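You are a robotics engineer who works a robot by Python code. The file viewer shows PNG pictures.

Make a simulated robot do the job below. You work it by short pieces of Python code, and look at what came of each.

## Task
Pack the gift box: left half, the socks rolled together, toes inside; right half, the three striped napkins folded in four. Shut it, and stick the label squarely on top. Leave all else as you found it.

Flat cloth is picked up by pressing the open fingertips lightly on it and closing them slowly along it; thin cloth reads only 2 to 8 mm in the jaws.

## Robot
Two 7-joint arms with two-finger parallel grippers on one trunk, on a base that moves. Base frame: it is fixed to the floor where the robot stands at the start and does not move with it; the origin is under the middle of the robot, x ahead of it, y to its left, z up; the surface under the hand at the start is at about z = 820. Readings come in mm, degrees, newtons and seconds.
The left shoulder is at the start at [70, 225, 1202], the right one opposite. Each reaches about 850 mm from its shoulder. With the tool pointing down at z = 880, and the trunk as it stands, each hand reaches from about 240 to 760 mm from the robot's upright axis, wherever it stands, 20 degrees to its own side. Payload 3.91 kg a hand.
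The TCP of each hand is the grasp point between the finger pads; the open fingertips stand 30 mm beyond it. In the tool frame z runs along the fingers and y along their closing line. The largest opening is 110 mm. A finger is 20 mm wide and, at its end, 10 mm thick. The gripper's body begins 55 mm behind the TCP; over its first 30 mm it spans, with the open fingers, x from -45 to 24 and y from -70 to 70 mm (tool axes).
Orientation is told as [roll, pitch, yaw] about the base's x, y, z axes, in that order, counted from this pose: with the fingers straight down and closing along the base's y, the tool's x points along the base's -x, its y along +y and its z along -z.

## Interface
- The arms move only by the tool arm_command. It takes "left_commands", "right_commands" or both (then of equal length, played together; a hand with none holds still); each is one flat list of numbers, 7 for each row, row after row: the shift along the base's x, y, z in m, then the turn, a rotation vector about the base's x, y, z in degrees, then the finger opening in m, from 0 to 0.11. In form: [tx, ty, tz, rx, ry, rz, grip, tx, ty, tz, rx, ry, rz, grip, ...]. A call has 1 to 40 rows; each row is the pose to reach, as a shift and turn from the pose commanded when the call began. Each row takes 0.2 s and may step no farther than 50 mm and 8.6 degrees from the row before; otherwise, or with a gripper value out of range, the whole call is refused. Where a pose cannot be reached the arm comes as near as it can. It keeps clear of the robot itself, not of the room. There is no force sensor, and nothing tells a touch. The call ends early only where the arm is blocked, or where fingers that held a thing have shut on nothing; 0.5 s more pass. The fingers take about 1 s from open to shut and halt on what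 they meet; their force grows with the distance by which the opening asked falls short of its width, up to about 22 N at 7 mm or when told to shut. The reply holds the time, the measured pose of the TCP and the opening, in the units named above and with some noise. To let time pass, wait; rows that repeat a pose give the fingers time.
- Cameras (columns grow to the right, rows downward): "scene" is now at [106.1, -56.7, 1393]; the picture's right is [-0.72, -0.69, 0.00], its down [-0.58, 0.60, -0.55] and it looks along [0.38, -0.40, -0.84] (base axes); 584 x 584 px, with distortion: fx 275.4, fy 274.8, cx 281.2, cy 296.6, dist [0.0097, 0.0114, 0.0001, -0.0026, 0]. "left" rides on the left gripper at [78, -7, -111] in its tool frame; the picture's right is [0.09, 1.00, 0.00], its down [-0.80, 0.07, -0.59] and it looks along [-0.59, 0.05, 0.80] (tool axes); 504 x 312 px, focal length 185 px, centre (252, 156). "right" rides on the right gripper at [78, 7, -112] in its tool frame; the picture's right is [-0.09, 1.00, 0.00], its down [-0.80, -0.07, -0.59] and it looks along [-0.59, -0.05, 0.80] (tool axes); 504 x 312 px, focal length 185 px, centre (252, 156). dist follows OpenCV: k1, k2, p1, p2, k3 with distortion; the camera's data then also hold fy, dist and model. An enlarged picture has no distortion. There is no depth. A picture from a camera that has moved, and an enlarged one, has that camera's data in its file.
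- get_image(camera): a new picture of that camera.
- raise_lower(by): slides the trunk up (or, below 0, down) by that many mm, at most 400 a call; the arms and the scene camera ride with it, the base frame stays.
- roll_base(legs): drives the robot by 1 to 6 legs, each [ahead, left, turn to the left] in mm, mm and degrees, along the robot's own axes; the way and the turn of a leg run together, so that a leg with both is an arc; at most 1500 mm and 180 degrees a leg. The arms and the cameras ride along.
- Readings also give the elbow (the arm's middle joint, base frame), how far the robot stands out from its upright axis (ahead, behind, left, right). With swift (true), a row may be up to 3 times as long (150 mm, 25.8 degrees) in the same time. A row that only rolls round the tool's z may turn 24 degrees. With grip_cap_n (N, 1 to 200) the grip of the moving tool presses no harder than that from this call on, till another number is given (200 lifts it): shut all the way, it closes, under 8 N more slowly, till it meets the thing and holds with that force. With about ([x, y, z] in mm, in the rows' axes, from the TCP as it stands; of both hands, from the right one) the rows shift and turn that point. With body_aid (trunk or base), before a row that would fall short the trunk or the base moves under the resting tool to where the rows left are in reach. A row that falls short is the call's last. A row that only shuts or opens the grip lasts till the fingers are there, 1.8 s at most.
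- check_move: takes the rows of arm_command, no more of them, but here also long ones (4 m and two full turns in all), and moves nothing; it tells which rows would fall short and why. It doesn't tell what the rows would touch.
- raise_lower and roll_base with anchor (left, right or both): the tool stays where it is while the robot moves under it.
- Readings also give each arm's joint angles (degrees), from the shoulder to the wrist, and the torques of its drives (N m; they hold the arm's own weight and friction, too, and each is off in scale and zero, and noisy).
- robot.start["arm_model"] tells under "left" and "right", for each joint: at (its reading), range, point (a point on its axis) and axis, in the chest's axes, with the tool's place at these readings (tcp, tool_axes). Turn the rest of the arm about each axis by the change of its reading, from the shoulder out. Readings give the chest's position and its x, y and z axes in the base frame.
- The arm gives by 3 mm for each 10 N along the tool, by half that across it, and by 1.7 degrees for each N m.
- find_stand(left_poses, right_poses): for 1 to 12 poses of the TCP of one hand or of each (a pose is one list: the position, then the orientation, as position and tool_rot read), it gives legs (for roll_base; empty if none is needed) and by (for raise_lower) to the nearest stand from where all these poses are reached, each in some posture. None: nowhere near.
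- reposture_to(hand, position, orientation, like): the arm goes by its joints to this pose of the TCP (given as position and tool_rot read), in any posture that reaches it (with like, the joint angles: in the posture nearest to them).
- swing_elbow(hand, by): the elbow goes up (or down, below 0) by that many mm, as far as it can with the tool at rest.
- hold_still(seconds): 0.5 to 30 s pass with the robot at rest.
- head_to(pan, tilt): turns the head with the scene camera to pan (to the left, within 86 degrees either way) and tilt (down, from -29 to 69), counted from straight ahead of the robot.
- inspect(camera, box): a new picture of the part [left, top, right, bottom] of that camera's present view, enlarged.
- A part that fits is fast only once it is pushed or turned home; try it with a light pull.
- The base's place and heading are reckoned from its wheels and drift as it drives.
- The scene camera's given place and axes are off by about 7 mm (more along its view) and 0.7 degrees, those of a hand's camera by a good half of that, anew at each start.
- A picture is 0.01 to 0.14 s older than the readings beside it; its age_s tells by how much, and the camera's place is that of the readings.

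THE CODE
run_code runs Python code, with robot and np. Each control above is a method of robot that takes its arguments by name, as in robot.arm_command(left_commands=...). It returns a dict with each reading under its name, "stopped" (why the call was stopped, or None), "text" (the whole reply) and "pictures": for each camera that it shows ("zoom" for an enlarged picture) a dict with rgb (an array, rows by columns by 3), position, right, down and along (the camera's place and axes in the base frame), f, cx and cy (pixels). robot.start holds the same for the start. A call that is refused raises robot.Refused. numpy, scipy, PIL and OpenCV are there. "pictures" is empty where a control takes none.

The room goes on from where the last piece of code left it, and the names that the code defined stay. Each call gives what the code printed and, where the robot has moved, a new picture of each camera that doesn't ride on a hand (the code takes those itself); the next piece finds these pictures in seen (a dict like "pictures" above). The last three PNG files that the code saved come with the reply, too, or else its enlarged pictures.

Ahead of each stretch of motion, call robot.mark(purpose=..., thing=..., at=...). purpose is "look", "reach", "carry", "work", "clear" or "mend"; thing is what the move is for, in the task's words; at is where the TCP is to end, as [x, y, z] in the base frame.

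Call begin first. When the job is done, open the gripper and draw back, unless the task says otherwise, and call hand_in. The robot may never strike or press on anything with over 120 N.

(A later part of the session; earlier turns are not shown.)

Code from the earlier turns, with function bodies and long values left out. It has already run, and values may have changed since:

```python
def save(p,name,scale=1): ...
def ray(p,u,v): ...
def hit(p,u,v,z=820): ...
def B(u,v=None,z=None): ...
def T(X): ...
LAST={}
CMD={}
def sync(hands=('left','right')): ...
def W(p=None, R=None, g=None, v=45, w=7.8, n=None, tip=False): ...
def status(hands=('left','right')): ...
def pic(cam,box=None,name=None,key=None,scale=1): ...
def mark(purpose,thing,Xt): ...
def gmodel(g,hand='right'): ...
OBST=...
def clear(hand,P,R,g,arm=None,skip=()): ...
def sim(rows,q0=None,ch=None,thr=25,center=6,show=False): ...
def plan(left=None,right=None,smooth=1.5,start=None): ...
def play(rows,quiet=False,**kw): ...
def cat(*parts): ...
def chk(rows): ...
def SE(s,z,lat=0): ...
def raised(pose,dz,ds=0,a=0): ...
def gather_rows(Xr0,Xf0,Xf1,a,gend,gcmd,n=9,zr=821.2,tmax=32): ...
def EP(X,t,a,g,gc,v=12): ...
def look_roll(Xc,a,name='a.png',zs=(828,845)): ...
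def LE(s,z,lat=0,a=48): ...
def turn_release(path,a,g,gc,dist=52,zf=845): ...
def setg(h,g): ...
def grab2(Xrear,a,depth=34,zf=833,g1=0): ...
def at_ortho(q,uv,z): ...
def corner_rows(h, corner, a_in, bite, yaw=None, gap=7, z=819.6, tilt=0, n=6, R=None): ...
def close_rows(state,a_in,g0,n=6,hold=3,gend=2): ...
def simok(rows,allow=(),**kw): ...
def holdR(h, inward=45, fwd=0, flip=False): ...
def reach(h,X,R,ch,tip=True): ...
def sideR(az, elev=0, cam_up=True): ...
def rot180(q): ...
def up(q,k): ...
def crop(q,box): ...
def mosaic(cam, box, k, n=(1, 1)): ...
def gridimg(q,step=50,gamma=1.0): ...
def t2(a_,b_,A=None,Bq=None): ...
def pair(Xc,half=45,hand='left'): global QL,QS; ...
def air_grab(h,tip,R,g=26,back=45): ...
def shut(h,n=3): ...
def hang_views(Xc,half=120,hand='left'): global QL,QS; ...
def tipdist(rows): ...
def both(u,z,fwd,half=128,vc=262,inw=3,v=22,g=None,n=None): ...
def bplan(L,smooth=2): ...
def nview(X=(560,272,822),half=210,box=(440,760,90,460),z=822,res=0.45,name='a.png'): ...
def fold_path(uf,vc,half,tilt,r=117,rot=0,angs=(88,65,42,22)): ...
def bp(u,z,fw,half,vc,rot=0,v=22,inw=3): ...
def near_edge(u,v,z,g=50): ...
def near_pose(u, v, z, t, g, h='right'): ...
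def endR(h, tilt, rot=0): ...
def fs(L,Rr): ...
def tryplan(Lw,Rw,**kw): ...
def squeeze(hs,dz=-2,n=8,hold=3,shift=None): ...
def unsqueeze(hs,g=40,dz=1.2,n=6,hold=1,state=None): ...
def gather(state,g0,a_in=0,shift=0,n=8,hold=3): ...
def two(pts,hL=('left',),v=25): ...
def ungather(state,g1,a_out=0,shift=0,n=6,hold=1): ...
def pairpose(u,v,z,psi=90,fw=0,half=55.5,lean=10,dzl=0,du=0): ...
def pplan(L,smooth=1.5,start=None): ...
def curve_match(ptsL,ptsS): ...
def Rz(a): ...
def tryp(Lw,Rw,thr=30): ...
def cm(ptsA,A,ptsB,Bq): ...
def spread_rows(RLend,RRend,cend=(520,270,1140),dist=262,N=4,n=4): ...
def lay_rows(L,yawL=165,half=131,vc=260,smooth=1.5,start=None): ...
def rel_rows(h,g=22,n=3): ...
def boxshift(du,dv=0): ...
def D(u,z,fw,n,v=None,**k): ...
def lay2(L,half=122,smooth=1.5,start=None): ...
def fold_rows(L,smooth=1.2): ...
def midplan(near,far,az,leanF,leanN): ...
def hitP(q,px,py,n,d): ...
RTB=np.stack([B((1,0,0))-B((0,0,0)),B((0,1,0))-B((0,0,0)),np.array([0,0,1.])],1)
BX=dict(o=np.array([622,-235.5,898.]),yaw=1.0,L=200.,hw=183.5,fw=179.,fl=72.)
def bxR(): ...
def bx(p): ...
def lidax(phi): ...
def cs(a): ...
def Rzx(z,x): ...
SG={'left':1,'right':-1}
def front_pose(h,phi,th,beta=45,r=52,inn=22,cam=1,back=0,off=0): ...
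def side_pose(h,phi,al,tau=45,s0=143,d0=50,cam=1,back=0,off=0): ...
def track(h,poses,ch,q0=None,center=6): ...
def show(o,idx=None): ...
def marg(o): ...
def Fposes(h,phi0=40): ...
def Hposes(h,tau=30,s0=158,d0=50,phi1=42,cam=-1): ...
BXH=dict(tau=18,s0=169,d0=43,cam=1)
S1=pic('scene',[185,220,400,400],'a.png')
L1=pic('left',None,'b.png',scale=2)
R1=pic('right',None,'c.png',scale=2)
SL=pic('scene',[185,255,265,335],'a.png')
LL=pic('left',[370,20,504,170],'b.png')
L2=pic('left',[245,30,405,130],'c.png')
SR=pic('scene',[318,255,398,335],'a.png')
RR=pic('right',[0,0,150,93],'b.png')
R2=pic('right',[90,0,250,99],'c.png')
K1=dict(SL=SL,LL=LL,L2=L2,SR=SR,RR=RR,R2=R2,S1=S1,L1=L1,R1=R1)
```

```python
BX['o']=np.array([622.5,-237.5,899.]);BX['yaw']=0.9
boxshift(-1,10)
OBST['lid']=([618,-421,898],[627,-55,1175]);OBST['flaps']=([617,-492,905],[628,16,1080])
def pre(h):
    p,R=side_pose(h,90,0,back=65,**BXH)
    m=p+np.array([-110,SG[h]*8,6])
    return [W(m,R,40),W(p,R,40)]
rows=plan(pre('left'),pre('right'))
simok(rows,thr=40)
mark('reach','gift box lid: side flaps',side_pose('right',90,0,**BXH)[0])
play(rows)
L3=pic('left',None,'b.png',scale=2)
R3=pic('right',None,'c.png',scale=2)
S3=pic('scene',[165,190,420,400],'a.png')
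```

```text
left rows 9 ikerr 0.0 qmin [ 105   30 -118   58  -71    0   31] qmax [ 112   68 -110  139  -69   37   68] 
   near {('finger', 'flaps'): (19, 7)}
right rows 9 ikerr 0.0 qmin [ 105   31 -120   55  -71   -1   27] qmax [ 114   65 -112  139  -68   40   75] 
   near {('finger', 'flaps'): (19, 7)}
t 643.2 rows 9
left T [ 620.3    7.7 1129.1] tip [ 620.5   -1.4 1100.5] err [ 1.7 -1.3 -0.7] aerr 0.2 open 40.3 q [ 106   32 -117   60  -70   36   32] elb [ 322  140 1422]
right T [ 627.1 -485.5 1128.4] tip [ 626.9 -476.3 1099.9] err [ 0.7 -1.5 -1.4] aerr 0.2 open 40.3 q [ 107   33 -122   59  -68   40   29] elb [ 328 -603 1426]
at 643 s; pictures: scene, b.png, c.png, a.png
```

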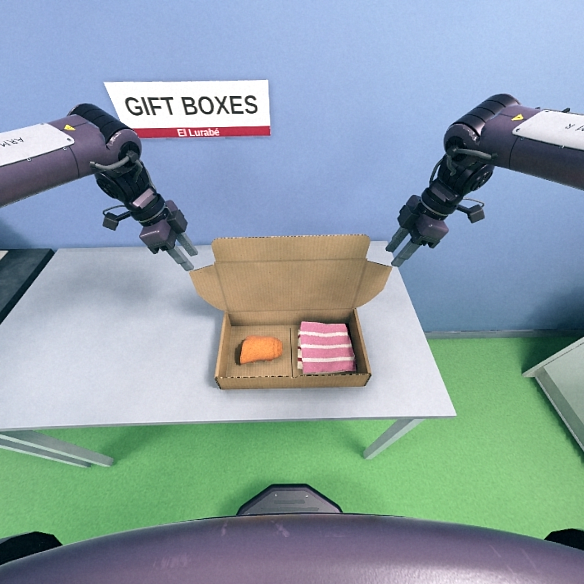

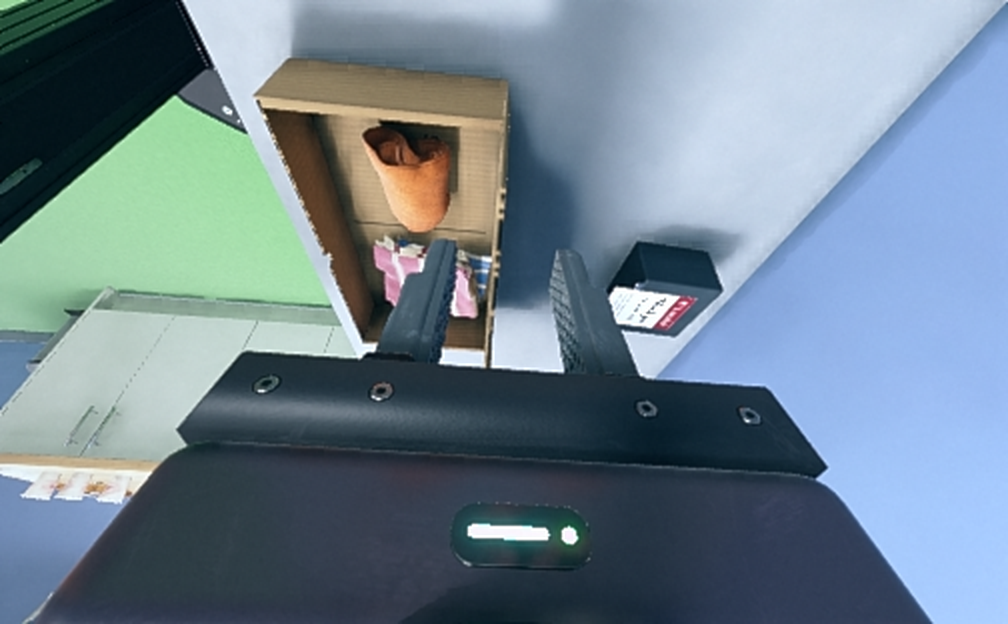

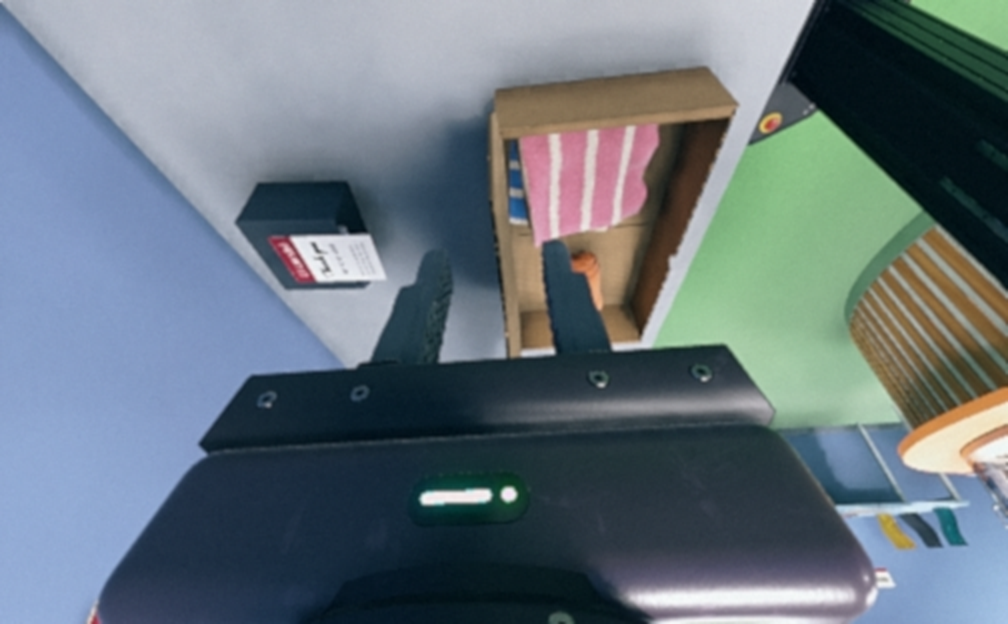

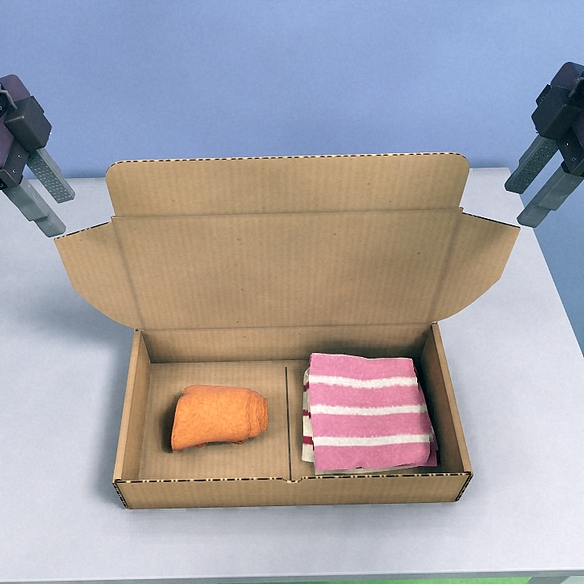

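```python
L4=pic('left',[120,20,380,181],'a.png',scale=2)
R4=pic('right',[125,20,385,181],'b.png',scale=2)
LD=pic('left',[290,112,376,170],'c.png',scale=2)
RD=pic('right',[110,86,206,150])
print(T(L4['position']),T(R4['position']))
```

```text
[ 613.26  112.72 1209.06] [ 617.82 -596.55 1213.06]
at 643 s; pictures: a.png, b.png, c.png
```

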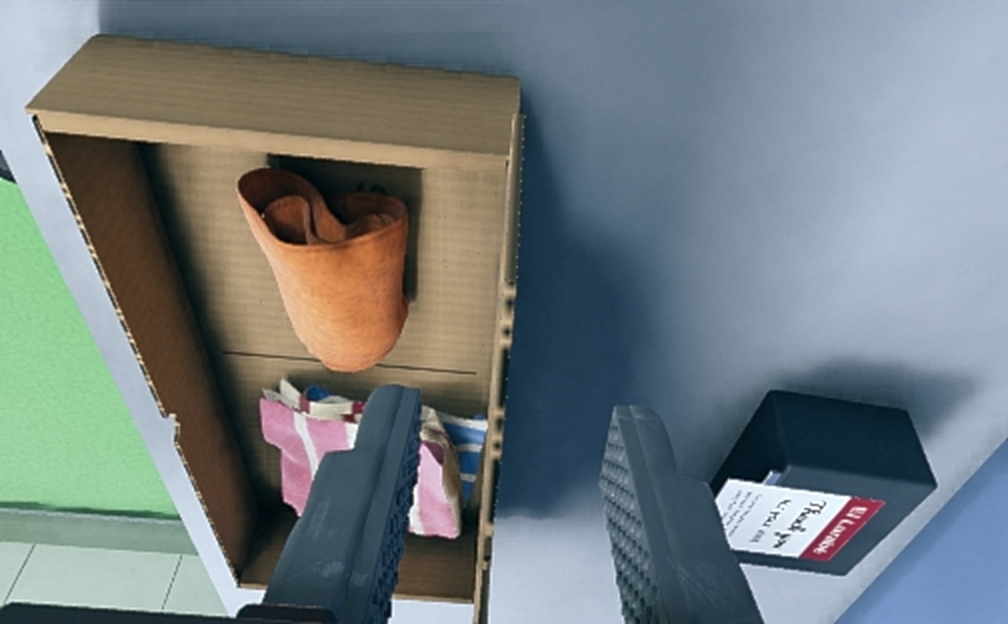

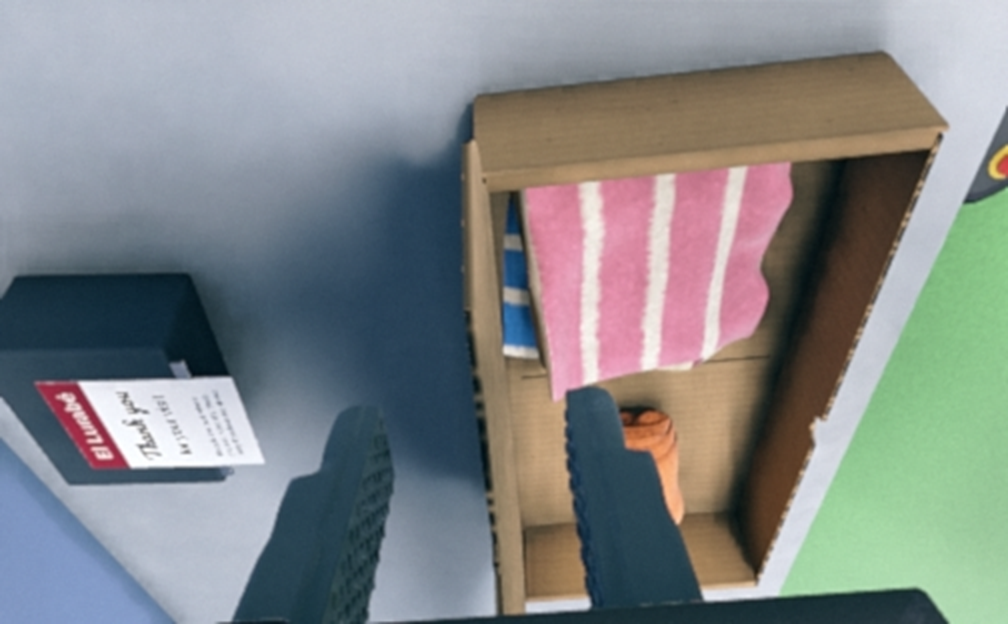

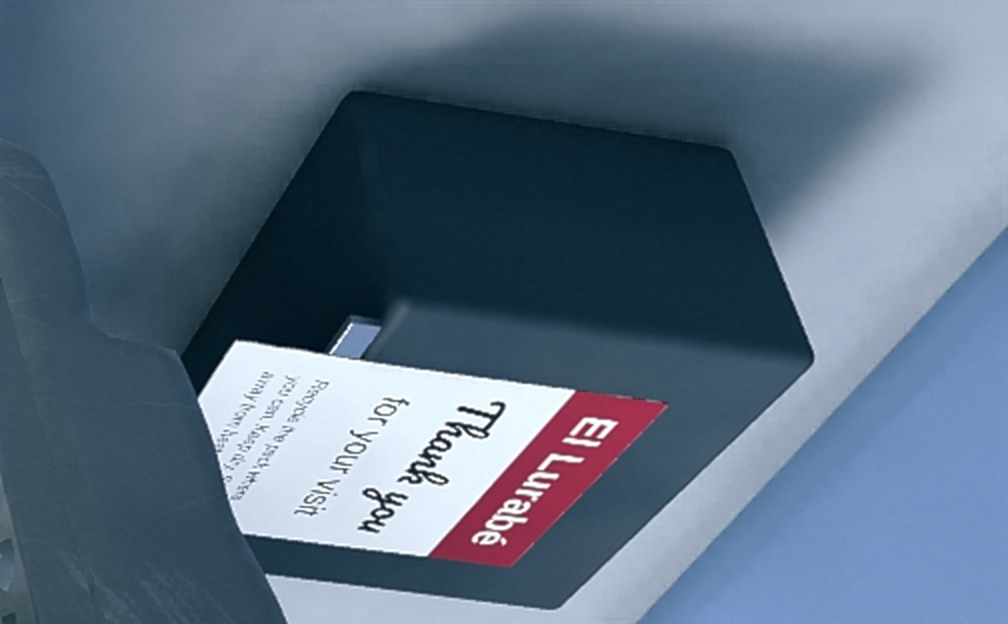

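```python
H2=lambda p:(p[0]/2-0.25,p[1]/2-0.25)
print('L flap top corner',t2((54,238),H2((509,292)),S3,L4))
print('R flap top corner',t2((521,227),H2((467,316)),S3,R4))
print('L flap low corner',t2((71,289),H2((519,116)),S3,L4))
print('R flap low corner',t2((503,279),H2((470,142)),S3,R4))
for n_,px,q_,z in [('FLb',(96,35),L4,821),('BLb',(519,78),L4,821),('FRb',(884,51),R4,821),('BRb',(476,96),R4,821),('FLt',(27,108),L4,899),('BLt',(507,155),L4,899),('FRt',(947,126),R4,899),('BRt',(484,177),R4,899)]:
    print(n_,T(hit(q_,*H2(px),z)).round(1))
print('notch L',t2(H2((163,414)),H2((813,440)),L4,R4))
print('FLt',t2(H2((27,108)),(103,96),L4,K1['L2']),'FRt',t2(H2((947,126)),(393,66),R4,K1['R2']))
print('BLt',t2(H2((507,155)),(447,104),L4,K1['L2']),'BRt',t2(H2((484,177)),(325,102),R4,K1['RR']))
print('L low corner hand-hand',t2(H2((519,116)),(412,47),L4,K1['LL']))
save(RD,'a.png',2)
n_=np.array([np.cos(np.radians(.9)),np.sin(np.radians(.9)),0])
for nm,px,q_ in [('lidL',(219,48),K1['SL']),('flapL start',(221,64),K1['SL']),('flapL out',(38,121),K1['SL']),('flapL low',(98,279),K1['SL']),('hingeL',(318,409),K1['SL']),('lidR',(362,22),K1['SR']),('flapR start',(359,39),K1['SR']),('flapR out',(541,87),K1['SR']),('flapR low',(478,247),K1['SR']),('hingeR',(252,388),K1['SR']),('frontflapL',(233,50),K1['SL']),('frontflapR',(348,24),K1['SR']),('top',(290,91),K1['S1'])]:
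    print(nm,hitP(q_,*px,n_,n_@np.array([621.5,-237.5,0])).round(1))
```

```text
L flap top corner (array([ 617.5,   13.1, 1070.1]), [1.1, 1.1])
R flap top corner (array([ 627.2, -486.9, 1071. ]), [1.0, 1.0])
L flap low corner (array([616.8,  14.7, 987. ]), [2.4, 2.4])
R flap low corner (array([ 625. , -488.6,  989.6]), [2.0, 2.0])
FLb [416.4 -47.8 821. ]
BLb [620.5 -44.  821. ]
FRb [ 425.1 -431.4  821. ]
BRb [ 627.7 -427.2  821. ]
FLt [417.  -46.5 899. ]
BLt [617.2 -43.1 899. ]
FRt [ 425.3 -432.4  899. ]
BRt [ 625.2 -426.9  899. ]
notch L (array([ 420.4, -228.3,  895.4]), [1.6, 1.6])
FLt (array([417.5, -47.5, 899.9]), [1.3, 1.3]) FRt (array([ 424.4, -431. ,  897.5]), [0.6, 0.6])
BLt (array([617.3, -42.7, 903. ]), [1.4, 1.4]) BRt (array([ 624.9, -428.8,  901.4]), [0.6, 0.6])
L low corner hand-hand (array([618.6,  12.1, 986.7]), [0.6, 0.6])
lidL [ 618.6  -54.  1099. ]
flapL start [ 618.6  -53.2 1091.8]
flapL out [ 617.5   14.3 1066.9]
flapL low [617.5  14.3 983.4]
hingeL [618.6 -54.4 900. ]
lidR [ 624.3 -418.8 1101.6]
flapR start [ 624.4 -419.5 1094. ]
flapR out [ 625.4 -486.7 1070.2]
flapR low [ 625.4 -487.6  987.7]
hingeR [ 624.4 -419.4  903.2]
frontflapL [ 618.7  -58.4 1098. ]
frontflapR [ 624.3 -414.4 1100.8]
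top [ 621.5 -237.2 1170.5]
at 643 s; pictures: a.png
```

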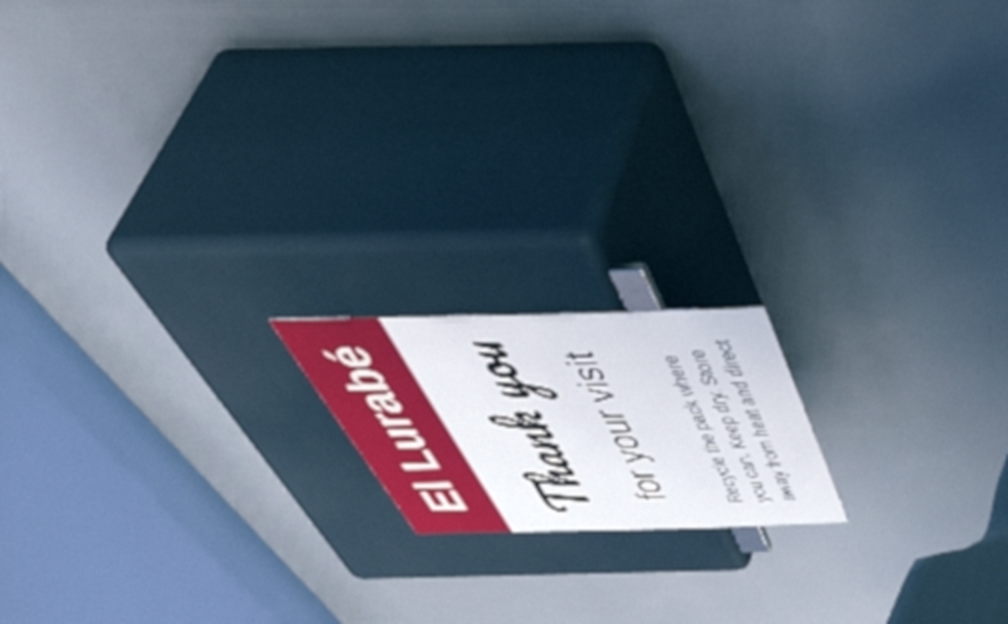

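```python
for nm,a_,b_ in [('near-left',(236,340),(846,521)),('far-left',(668,403),(415,534)),('far-right',(512,567),(270,320)),('band L',(578,390),(510,532)),('band R',(428,556),(380,318)),('block far-left top',(812,358),(355,576)),('block far-right top',(557,608),(107,246)),('block near-left top',(402,302),(745,568)),('bar near-left',(352,317),(770,548))]:
    print(nm,t2(H2(a_),H2(b_),LD,RD))
K2=dict(LD=LD,RD=RD,L4=L4,R4=R4,S3=S3)
BX.update(o=np.array([622.6,-236.8,901.]),yaw=1.05,L=198.5,hw=182.7,fw=178.)
def rowsfrom(L):  # dict hand -> list of (pT,R,g)
    return {h:[(B(p),R,g) for p,R,g in v] for h,v in L.items()}
print(type(rows),type(rows['left']),rows['left'][-1])
print(status())
```

```text
near-left (array([ 786.3, -243.3,  895.9]), [0.4, 0.4])
far-left (array([ 898.9, -251.2,  897.2]), [0.4, 0.4])
far-right (array([ 893.5, -326.2,  897.2]), [0.2, 0.2])
band L (array([ 874.5, -249.2,  897.1]), [0.2, 0.2])
band R (array([ 868.6, -324.4,  897.1]), [0.2, 0.2])
block far-left top (array([ 926.3, -233. ,  894.5]), [0.5, 0.5])
block far-right top (array([ 918. , -348.3,  894.7]), [0.1, 0.1])
block near-left top (array([ 820.5, -225.8,  894.8]), [0.4, 0.4])
bar near-left (array([ 811.1, -232.9,  894.5]), [0.2, 0.2])
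<class 'dict'> <class 'list'> (array([ 596.24, -165.15, 1129.82]), array([[ 0.25,  0.96, -0.08],
       [ 0.92, -0.27, -0.3 ],
       [-0.31,  0.  , -0.95]]), 40.0)
left T [ 620.3    7.7 1129.1] tip [ 620.5   -1.4 1100.5] err [ 1.7 -1.3 -0.7] aerr 0.2 open 40.3 q [ 106   32 -117   60  -70   36   32] elb [ 322  140 1422]
right T [ 627.1 -485.5 1128.4] tip [ 626.9 -476.3 1099.9] err [ 0.7 -1.5 -1.4] aerr 0.2 open 40.3 q [ 107   33 -122   59  -68   40   29] elb [ 328 -603 1426]
None
at 643 s; pictures: none, as the robot has not moved
```

```python
sync(); setg('left',40); setg('right',40)
HS=('left','right')
def sw(h,phi,al,g,n=1,**k):
    kk=dict(BXH);kk.update(k)
    p,R=side_pose(h,phi,al,**kk); return W(p,R,g,n=n)
rows=plan(*[[sw(h,90,0,22,n=3)] for h in HS])
full=cat(rows,rowsfrom({h:[side_pose(h,90,a,**BXH)+(22,) for a in np.linspace(0,92,14)[1:]]+[side_pose(h,p,92,**BXH)+(22,) for p in np.linspace(90,42,13)[1:]] for h in HS}))
print(len(full['left'])); print(chk(full))
o=sim(full,thr=0)
play(rows)
L3=pic('left',[170,80,330,179],'b.png')
R3=pic('right',[170,80,330,179],'c.png')
S3=pic('scene',[165,190,420,400],'a.png')
```

```text
30
True
left rows 30 ikerr 0.0 qmin [  57   31 -134   59  -72  -65   32] qmax [105  58 -96 122  75  36 148] 
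   near {('finger', 'flaps'): (-5, 8)}
right rows 30 ikerr 0.0 qmin [  50   31 -121   56  -71  -59   28] qmax [105  64 -96 123  66  40 143] 
   near {('finger', 'flaps'): (-5, 8)}
t 645.3 rows 5
left T [ 617.5  -10.9 1071.2] tip [ 617.6  -20.3 1042.7] err [-0.9  0.2  1.2] aerr 0.3 open 22.3 q [ 100   32 -117   62  -63   33   36] elb [ 328  137 1395]
right T [ 626.3 -462.4 1070.9] tip [ 626.  -453.1 1042.4] err [-0.4  0.   0.9] aerr 0.2 open 22.3 q [ 100   32 -119   59  -63   35   32] elb [ 336 -598 1395]
at 645 s; pictures: scene, b.png, c.png, a.png
```

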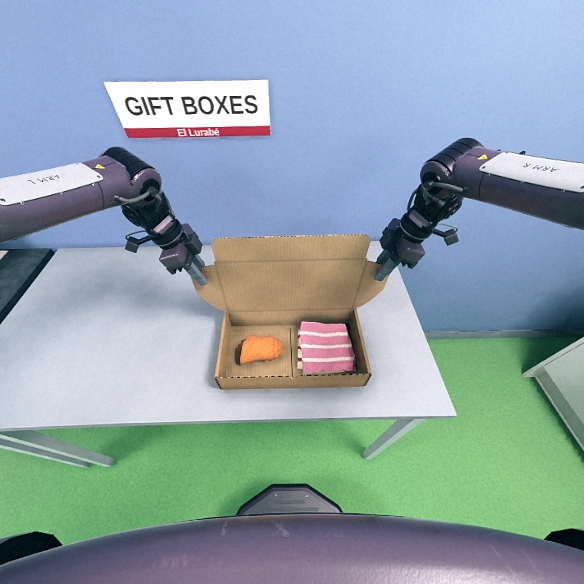

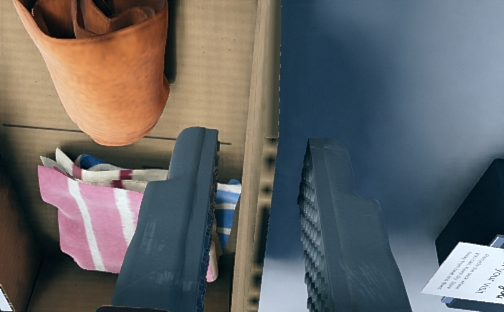

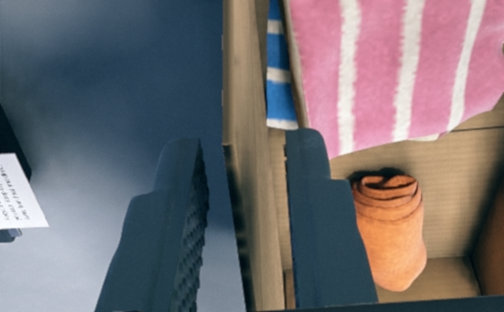

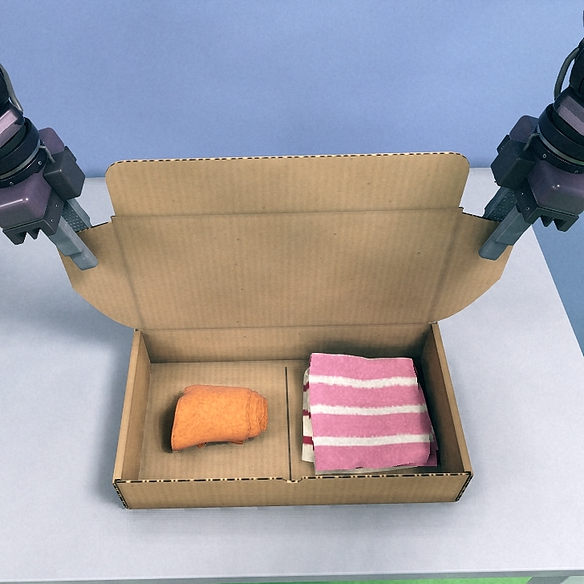

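```python
mark('work','gift box lid: fold side flaps in',side_pose('right',90,92,**BXH)[0])
rows=rowsfrom({h:[side_pose(h,90,0,**BXH)+(0,)] for h in HS})
play(rows,grip_cap_n=22)
for h in HS:setg(h,0)
print(LAST['left_opening'],LAST['right_opening'])
if min(LAST['left_opening'],LAST['right_opening'])>0.5:
    ease=lambda n:(1-np.cos(np.linspace(0,np.pi,n+1)[1:]))/2*0.5+np.linspace(0,1,n+1)[1:]*0.5
    rows=rowsfrom({h:[side_pose(h,90,92*a,**BXH)+(0,) for a in ease(16)] for h in HS})
    play(rows)
L3=pic('left',None,'b.png',scale=2)
R3=pic('right',None,'c.png',scale=2)
S3=pic('scene',[165,190,420,400],'a.png')
```

```text
t 646.0 rows 1
left T [ 617.6  -11.1 1070.4] tip [ 617.8  -20.5 1041.9] err [-0.9  0.   0.4] aerr 0.3 open 2.5 q [  99   32 -117   62  -63   32   36] elb [ 328  138 1394]
right T [ 626.2 -462.9 1071.2] tip [ 626.1 -453.6 1042.7] err [-0.5 -0.4  1.2] aerr 0.2 open 2.5 q [ 100   32 -119   60  -63   34   33] elb [ 335 -600 1396]
2.5 2.5
t 650.1 rows 16
left T [ 575.7  -56.2 1070.5] tip [ 585.   -55.7 1042. ] err [-0.6  0.2  0.5] aerr 0.3 open 2.5 q [ 92  38 -99  92 -72 -14 144] elb [ 314  163 1366]
right T [ 581.9 -418.3 1071.3] tip [ 591.2 -418.5 1042.8] err [-1.   0.4  1.3] aerr 0.2 open 2.5 q [  94   41 -101   92  -70  -12  142] elb [ 315 -635 1372]
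at 650 s; pictures: scene, b.png, c.png, a.png
```

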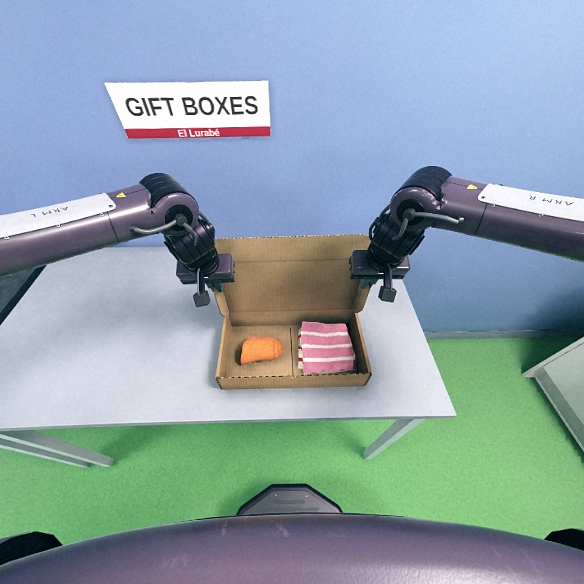

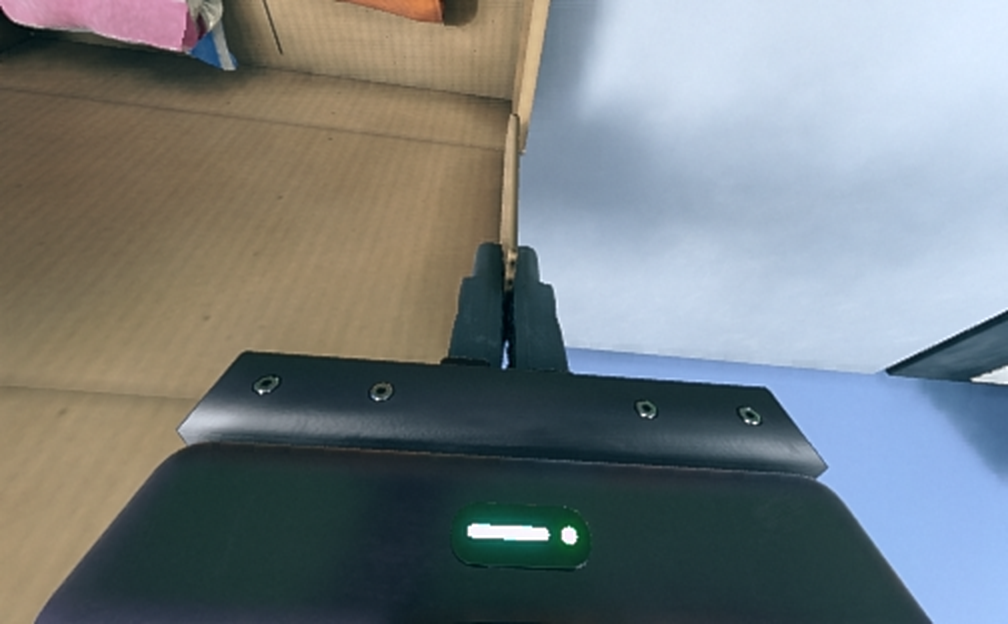

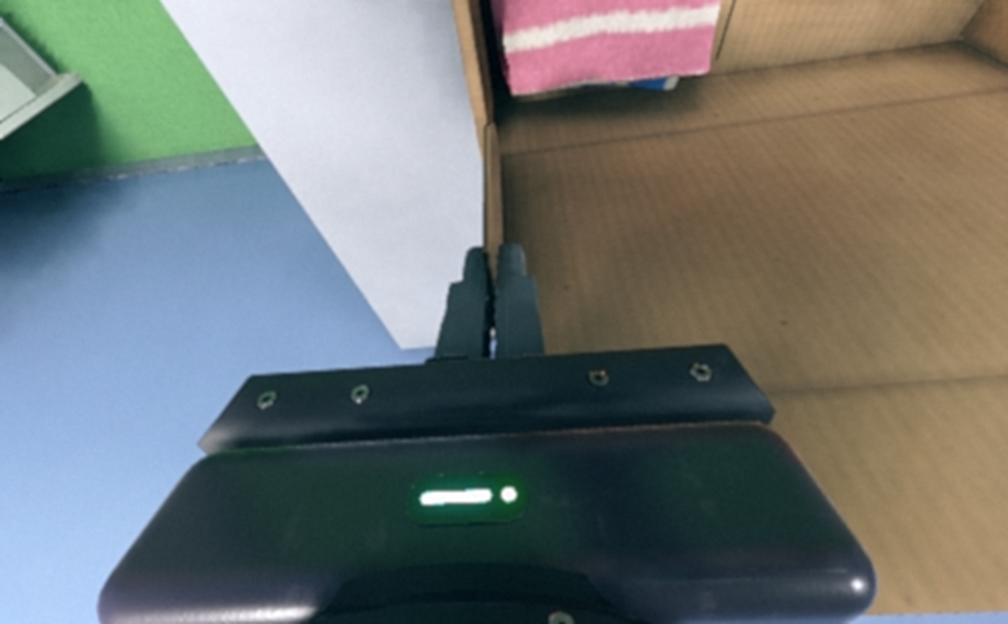

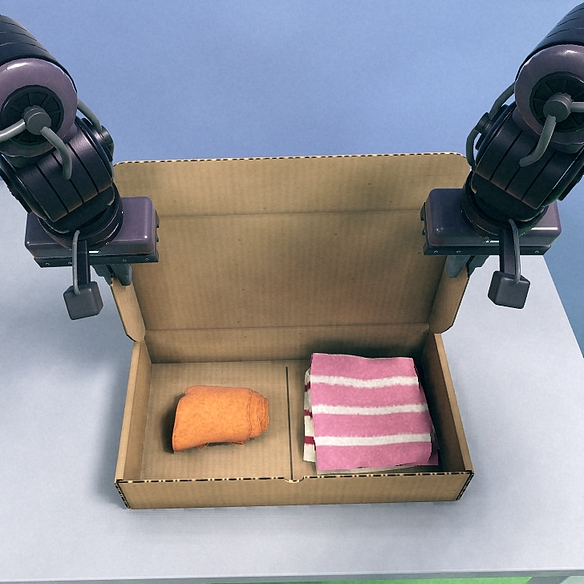

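```python
L5=pic('left',[200,20,320,94],'b.png',scale=2)
R5=pic('right',[190,20,310,94],'c.png',scale=2)
def wallv(q_,px,z=900): return T(hit(q_,*px,z)).round(1)
```

```text
at 650 s; pictures: b.png, c.png
```

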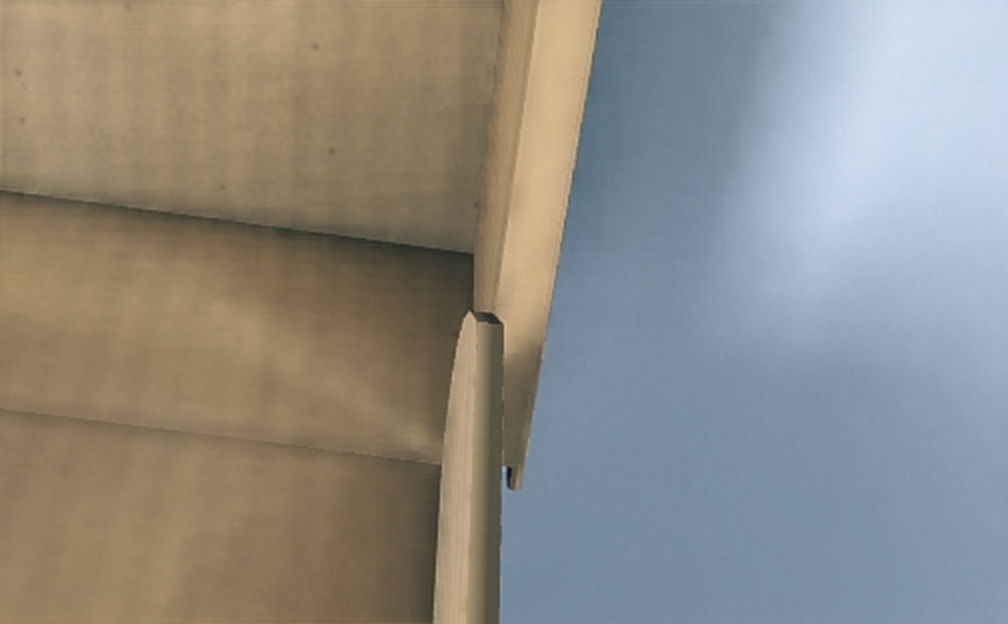

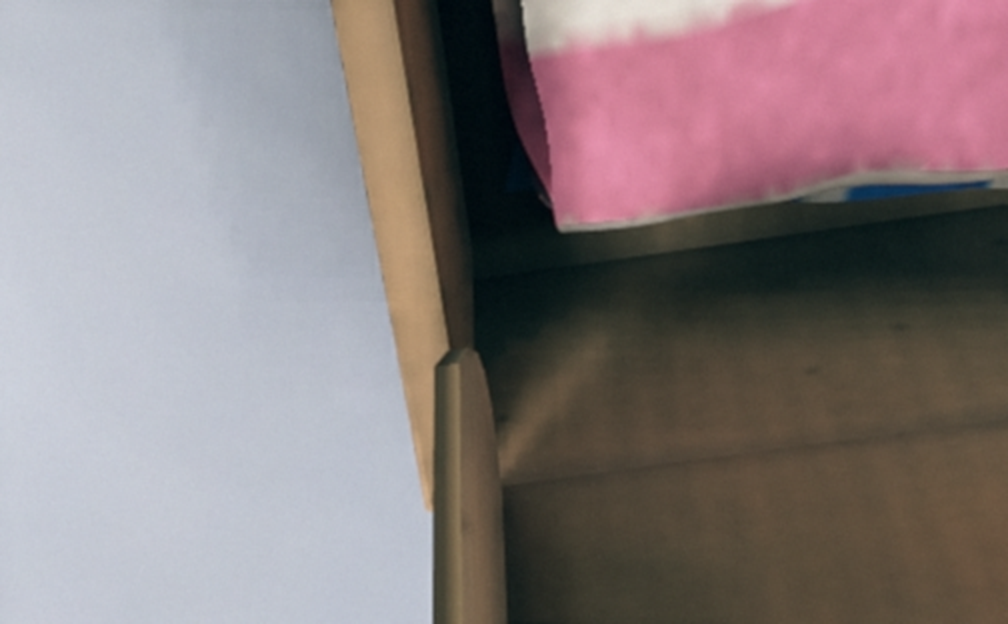

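```python
def tobx(X): return (bxR().T@(np.array(X)-BX['o'])).round(1)
print('L flap outer',tobx(T(hit(L5,*H2((503,324)),987))),'wall inner',tobx(T(hit(L5,*H2((497,305)),900))),tobx(T(hit(L5,*H2((538,0)),900))))
print('R flap outer',tobx(T(hit(R5,*H2((436,367)),987))),'wall inner',tobx(T(hit(R5,*H2((447,345)),900))),tobx(T(hit(R5,*H2((397,0)),900))))
print(LAST['left_joint torques'],LAST['right_joint torques'])
```

```text
L flap outer [-68.7 182.1  86. ] wall inner [-27.8 186.5  -1. ] [-68.8 186.1  -1. ]
R flap outer [ -66.9 -181.9   86. ] wall inner [ -24.8 -187.3   -1. ] [ -73.3 -186.6   -1. ]
[15.48, -0.33, 10.08, 1.1, 0.5, -0.26, 0.07] [17.1, 0.53, 7.3, -0.15, 0.21, -0.07, 0.12]
at 650 s; pictures: none, as the robot has not moved
```

```python
OBST.pop('lid',None);OBST.pop('flaps',None)
OBST['disp']=([784,-350,818],[928,-224,898])
def boxobst():
    o=BX['o']
    OBST['wallL']=([o[0]-206,o[1]+183,818],[o[0],o[1]+195,900]);OBST['wallR']=([o[0]-200,o[1]-196,818],[o[0]+6,o[1]-183,900])
    OBST['wallF']=([o[0]-206,o[1]-196,818],[o[0]-194,o[1]+195,900]);OBST['wallB']=([o[0]-5,o[1]-196,818],[o[0]+6,o[1]+195,900])
boxobst()
rows=rowsfrom({h:[side_pose(h,90-56*a,92-a,**BXH)+(0,) for a in ease(20)] for h in HS})
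o=sim(rows,thr=45,show=True); print(chk(rows))
```

```text
0 [ 91  38 -99  93 -71 -16 145] 0.0 [ 316.  167. 1363.]
1 [ 91  40 -99  96 -69 -18 146] 0.0 [ 311.  173. 1361.]
2 [ 90  41 -99  99 -68 -22 147] 0.0 [ 306.  180. 1356.]
3 [ 88  43 -98 102 -67 -26 148] 0.0 [ 300.  188. 1350.]
4 [ 86  45 -97 106 -66 -31 148] 0.0 [ 293.  196. 1343.]
5 [ 84  47 -97 109 -64 -36 147] 0.0 [ 284.  203. 1334.]
6 [ 80  49 -95 112 -61 -42 146] 0.0 [ 275.  211. 1323.]
7 [ 77  51 -95 115 -56 -47 142] 0.0 [ 264.  219. 1312.]
8 [ 73  54 -95 118 -48 -53 136] 0.0 [ 251.  227. 1301.]
9 [ 70  56 -97 120 -35 -58 127] 0.0 [ 237.  235. 1295.]
10 [  70   58 -105  122  -16  -62  113] 0.0 [ 228.  241. 1295.]
11 [  72   57 -116  122    8  -64   98] 0.0 [ 232.  239. 1297.]
12 [  73   54 -126  121   32  -64   83] 0.0 [ 244.  229. 1292.]
13 [  69   50 -130  118   52  -62   69] 0.0 [ 252.  217. 1274.]
14 [  61   48 -128  115   65  -59   58] 0.0 [ 248.  209. 1248.]
15 [  53   47 -122  113   72  -53   50] 0.0 [ 233.  205. 1221.]
16 [  45   47 -115  110   74  -48   45] 0.0 [ 214.  203. 1199.]
17 [  37   47 -109  108   75  -43   42] 0.0 [ 196.  201. 1182.]
18 [  31   46 -103  106   75  -38   40] 0.0 [ 179.  198. 1168.]
19 [ 26  45 -98 105  74 -34  38] 0.0 [ 164.  195. 1158.]
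left rows 20 ikerr 0.0 qmin [  26   38 -130   93  -71  -64   38] qmax [ 91  58 -95 122  75 -16 148] 
   near {('finger', 'wallL'): (42, 19)}
0 [  93   42 -101   93  -68  -14  142] 0.0 [ 314. -638. 1369.]
1 [  92   43 -101   96  -67  -17  142] 0.0 [ 309. -645. 1365.]
2 [  90   45 -100   99  -66  -21  143] 0.0 [ 302. -653. 1360.]
3 [ 89  48 -99 103 -65 -25 143] 0.0 [ 295. -661. 1354.]
4 [ 86  50 -98 106 -63 -29 143] 0.0 [ 286. -669. 1346.]
5 [ 84  52 -97 110 -60 -34 141] 0.0 [ 277. -678. 1338.]
6 [ 81  54 -96 113 -56 -39 139] 0.0 [ 266. -686. 1328.]
7 [ 77  57 -96 116 -50 -45 135] 0.0 [ 254. -694. 1319.]
8 [ 73  60 -96 119 -42 -50 129] 0.0 [ 240. -702. 1311.]
9 [ 70  62 -99 121 -29 -54 119] 0.0 [ 226. -710. 1305.]
10 [  68   64 -104  123  -10  -57  106] 0.0 [ 216. -714. 1301.]
11 [  66   64 -110  123   11  -58   91] 0.0 [ 213. -714. 1294.]
12 [  63   62 -116  121   31  -57   77] 0.0 [ 216. -709. 1282.]
13 [  58   59 -117  119   46  -55   66] 0.0 [ 218. -702. 1265.]
14 [  53   57 -116  117   57  -51   58] 0.0 [ 216. -695. 1246.]
15 [  47   55 -114  114   63  -47   52] 0.0 [ 210. -689. 1228.]
16 [  41   53 -110  112   67  -43   49] 0.0 [ 201. -684. 1212.]
17 [  36   52 -106  110   69  -39   46] 0.0 [ 191. -680. 1199.]
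18 [  32   51 -103  108   71  -36   45] 0.0 [ 181. -677. 1187.]
19 [ 27  50 -99 106  71 -32  43] 0.0 [ 170. -673. 1177.]
right rows 20 ikerr 0.0 qmin [  27   42 -117   93  -68  -58   43] qmax [ 93  64 -96 123  71 -14 143] 
   near {('finger', 'wallR'): (42, 19)}
True
at 650 s; pictures: scene
```

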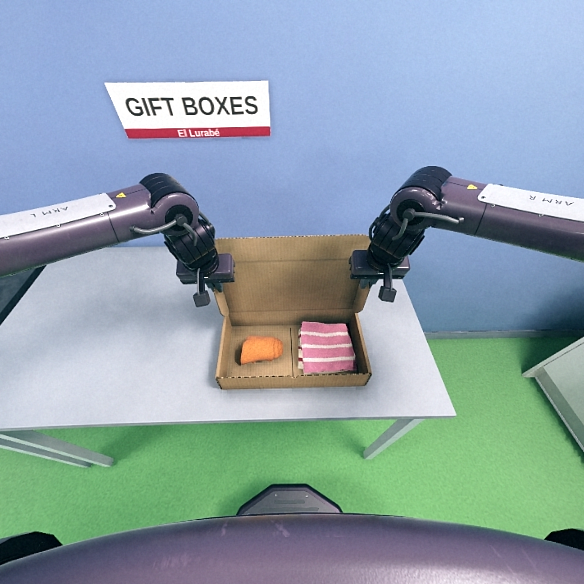

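```python
phis=[89,87,84,81,78,75,72.5,70,68,66.3,64.8,63.4,62,60.6,59.2,57.8,56.4,55,53.5,52,50.2,48.2,46,43.6,41.2,39,37,35.5,34.5,34]
rows=rowsfrom({h:[side_pose(h,p,92-(90-p)/56,**BXH)+(0,) for p in phis] for h in HS})
for h in HS:
    m={}
    for P,R,g in rows[h]:
        for k,d in clear(h,P,R,3).items():
            m[k]=min(m.get(k,1e9),d)
    print(h,{k:round(v) for k,v in m.items() if v<70})
print(chk(rows))
```

```text
left {('finger', 'wallL'): 42, ('finger', 'wallF'): 54, ('body', 'wallL'): 56, ('body', 'wallF'): 56}
right {('finger', 'wallR'): 42, ('finger', 'wallF'): 56, ('body', 'wallR'): 56, ('body', 'wallF'): 54}
True
at 650 s; pictures: scene
```

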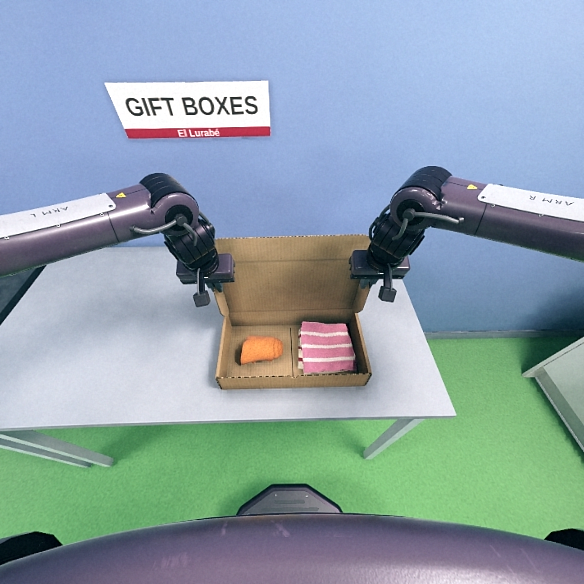

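```python
mark('work','gift box lid: swing down, side flaps inside the walls',side_pose('right',34,91,**BXH)[0])
play(rows)
L3=pic('left',None,'b.png',scale=2)
R3=pic('right',None,'c.png',scale=2)
S3=pic('scene',[165,230,420,440],'a.png')
```

```text
t 657.4 rows 30
left T [454.6 -58.4 962.1] tip [483.5 -57.6 953.8] err [-0.5 -0.5  2.2] aerr 0.3 open 2.5 q [  42   42 -119  104   84  -42   43] elb [ 215  183 1183]
right T [ 461.2 -421.5  960.7] tip [ 490.  -421.   952.4] err [-0.6  0.3  0.8] aerr 0.3 open 2.5 q [  50   45 -128  104   83  -43   50] elb [ 238 -657 1207]
at 657 s; pictures: scene, b.png, c.png, a.png
```

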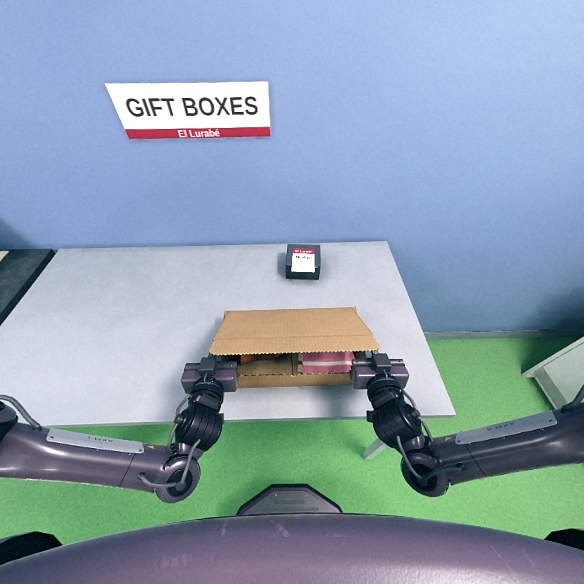

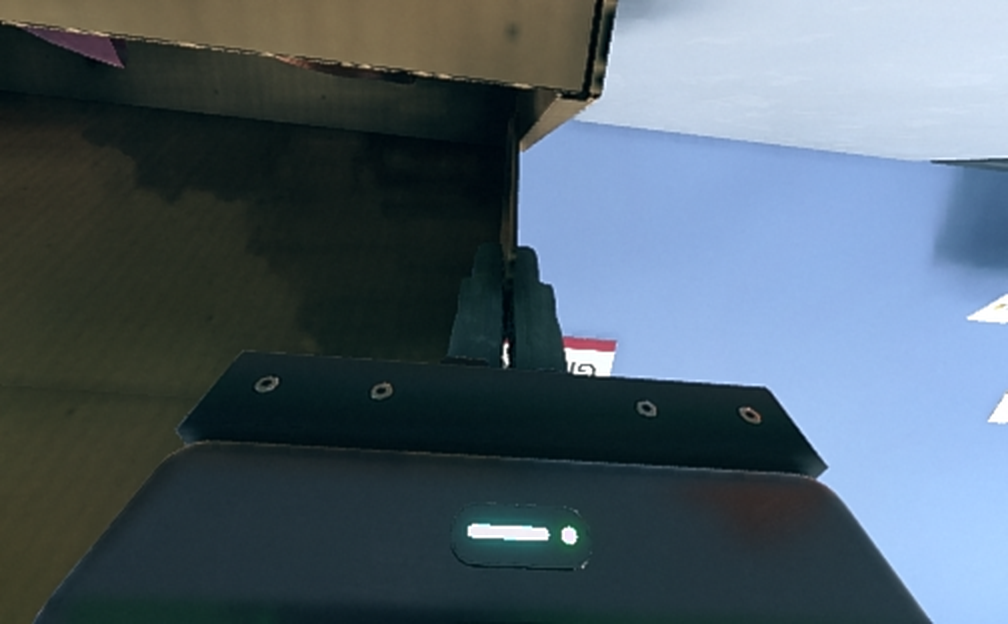

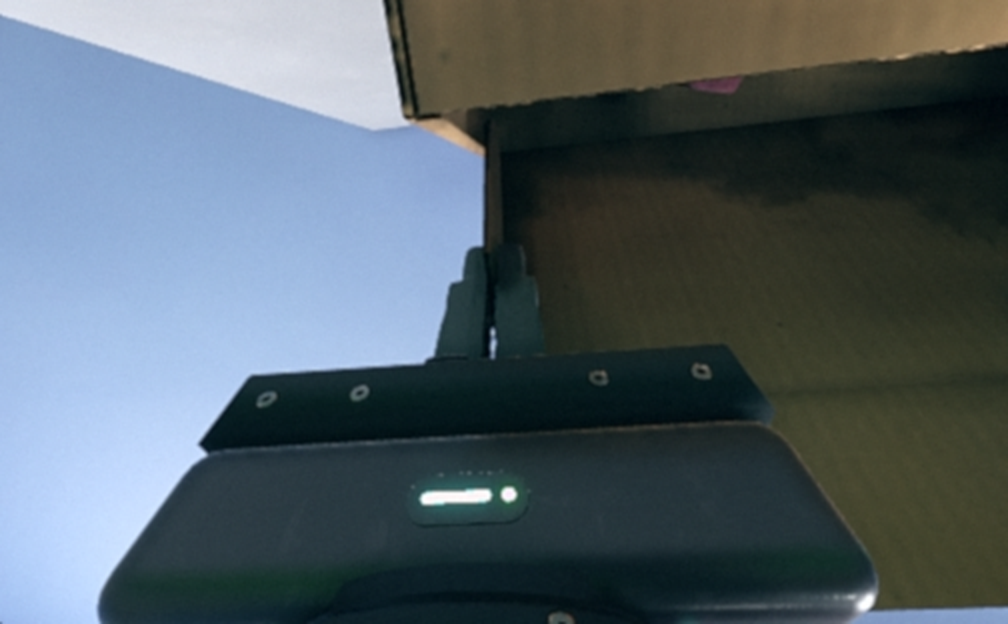

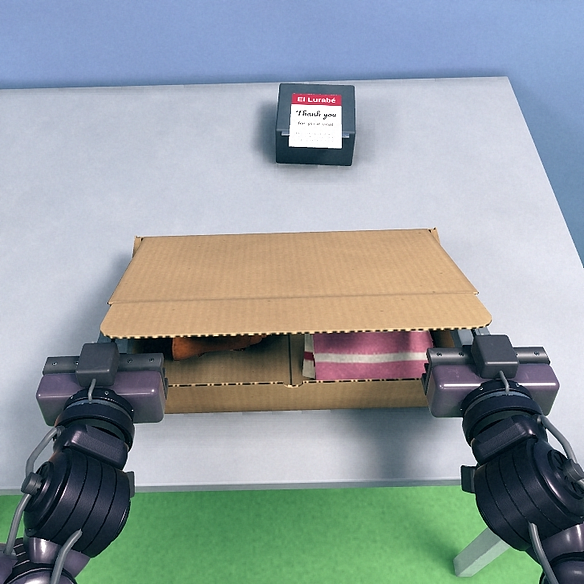

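```python
from matplotlib.path import Path as _P
```

```text
Traceback (most recent call last):
  File "code256", line 1, in <module>
    from matplotlib.path import Path as _P
ModuleNotFoundError: No module named 'matplotlib'
at 657 s; pictures: none, as the robot has not moved
```

```python
Pt,Rt=np.array(LAST['left_position']),CMD['left'][1]
def toolhit(q_,px,x=10):
    o_=Rt.T@(np.array(q_['position'])-Pt); d_=Rt.T@np.array(ray(q_,*px)) if np.array(ray(q_,*px)).ndim==1 else Rt.T@np.array(ray(q_,*px))[1]
    t=(x-o_[0])/d_[0]; return (o_+t*d_).round(1)
for nm,px in [('tip out',(536,250)),('tip in',(517,248)),('step in',(540,284)),('step out',(553,287)),('base out',(569,372))]:
    print(nm,toolhit(L3,H2(px)))
gm=gmodel(0,'right');print(gm['finger'].min(0),gm['finger'].max(0),len(gm['finger']))
def polydist(X2,poly):
    poly=np.array(poly,float);d=np.full(len(X2),1e9);ins=np.ones(len(X2),bool)
    for a,b in zip(poly,np.roll(poly,-1,0)):
        e=b-a;t=np.clip((X2-a)@e/(e@e),0,1);d=np.minimum(d,np.linalg.norm(X2-a-t[:,None]*e,axis=1))
        ins&=(e[0]*(X2[:,1]-a[1])-e[1]*(X2[:,0]-a[0]))>=0
    return np.where(ins,0,d)
SF=[(2,0),(191,0),(168,68),(86,68),(44,48),(21,32),(4,12)]
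def fingerpts(g):
    pts=[]
    for sg in(1,-1):
        for z in np.arange(30,-56,-3.):
            t=10 if z>9 else 15+(9-z)*0.1
            for x in(-10,0,10):
                for y in(0,t/2,t): pts.append((x,sg*(max(g,2.5)/2+y),z))
    return np.array(pts)
def pclear(h,P,R,g,phi,th):
    s,n=lidax(phi);c,si=cs(th);f=c*s+si*n;m=-si*s+c*n;res={}
    gm=dict(gmodel(g,h));gm['finger']=fingerpts(g)
    for part,X in gm.items():
        Xb=((P+X@R.T)-B((0,0,0)))@RTB; Xb=(Xb-BX['o'])@bxR()
        def pan(a,b,c_,poly): return (np.hypot(polydist(np.c_[a,b],poly),c_)-1.5).min()
        res[part,'lid']=pan(Xb@s,Xb[:,1],Xb@n,[(0,-183),(BX['L'],-183),(BX['L'],183),(0,183)])
        Y=Xb-BX['L']*s
        res[part,'front']=pan(Y@f,Y[:,1],Y@m,[(0,-178),(60,-178),(72,-166),(72,166),(60,178),(0,178)])
        res[part,'sideL']=pan(Xb@s,Xb@n,Xb[:,1]-183.5,SF);res[part,'sideR']=pan(Xb@s,Xb@n,Xb[:,1]+183.5,SF)
    return res
def pcheck(rows,phi,th,thr=12):
    for h,rr in rows.items():
        for i,(P,R,g) in enumerate(rr):
            ph=phi[min(i,len(phi)-1)] if hasattr(phi,'__len__') else phi; t_=th[min(i,len(th)-1)] if hasattr(th,'__len__') else th
            r_={k:round(v) for k,v in pclear(h,P,R,g,ph,t_).items() if v<thr}
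            if r_: print(h,i,r_)
pcheck({h:[CMD[h]] for h in HS},34,0,25)
```

```text
tip out [10.  10.9 25.3]
tip in [10.   3.3 25.7]
step in [10.  10.6 -0.1]
step out [10.  15.  -1.4]
base out [ 10.   15.  -41.3]
[-11. -16. -55.] [11. 16. 30.] 64
left 0 {('finger', 'lid'): 23, ('finger', 'sideL'): -1, ('body', 'front'): 14}
right 0 {('finger', 'lid'): 23, ('finger', 'sideR'): -1, ('body', 'front'): 14}
at 657 s; pictures: none, as the robot has not moved
```

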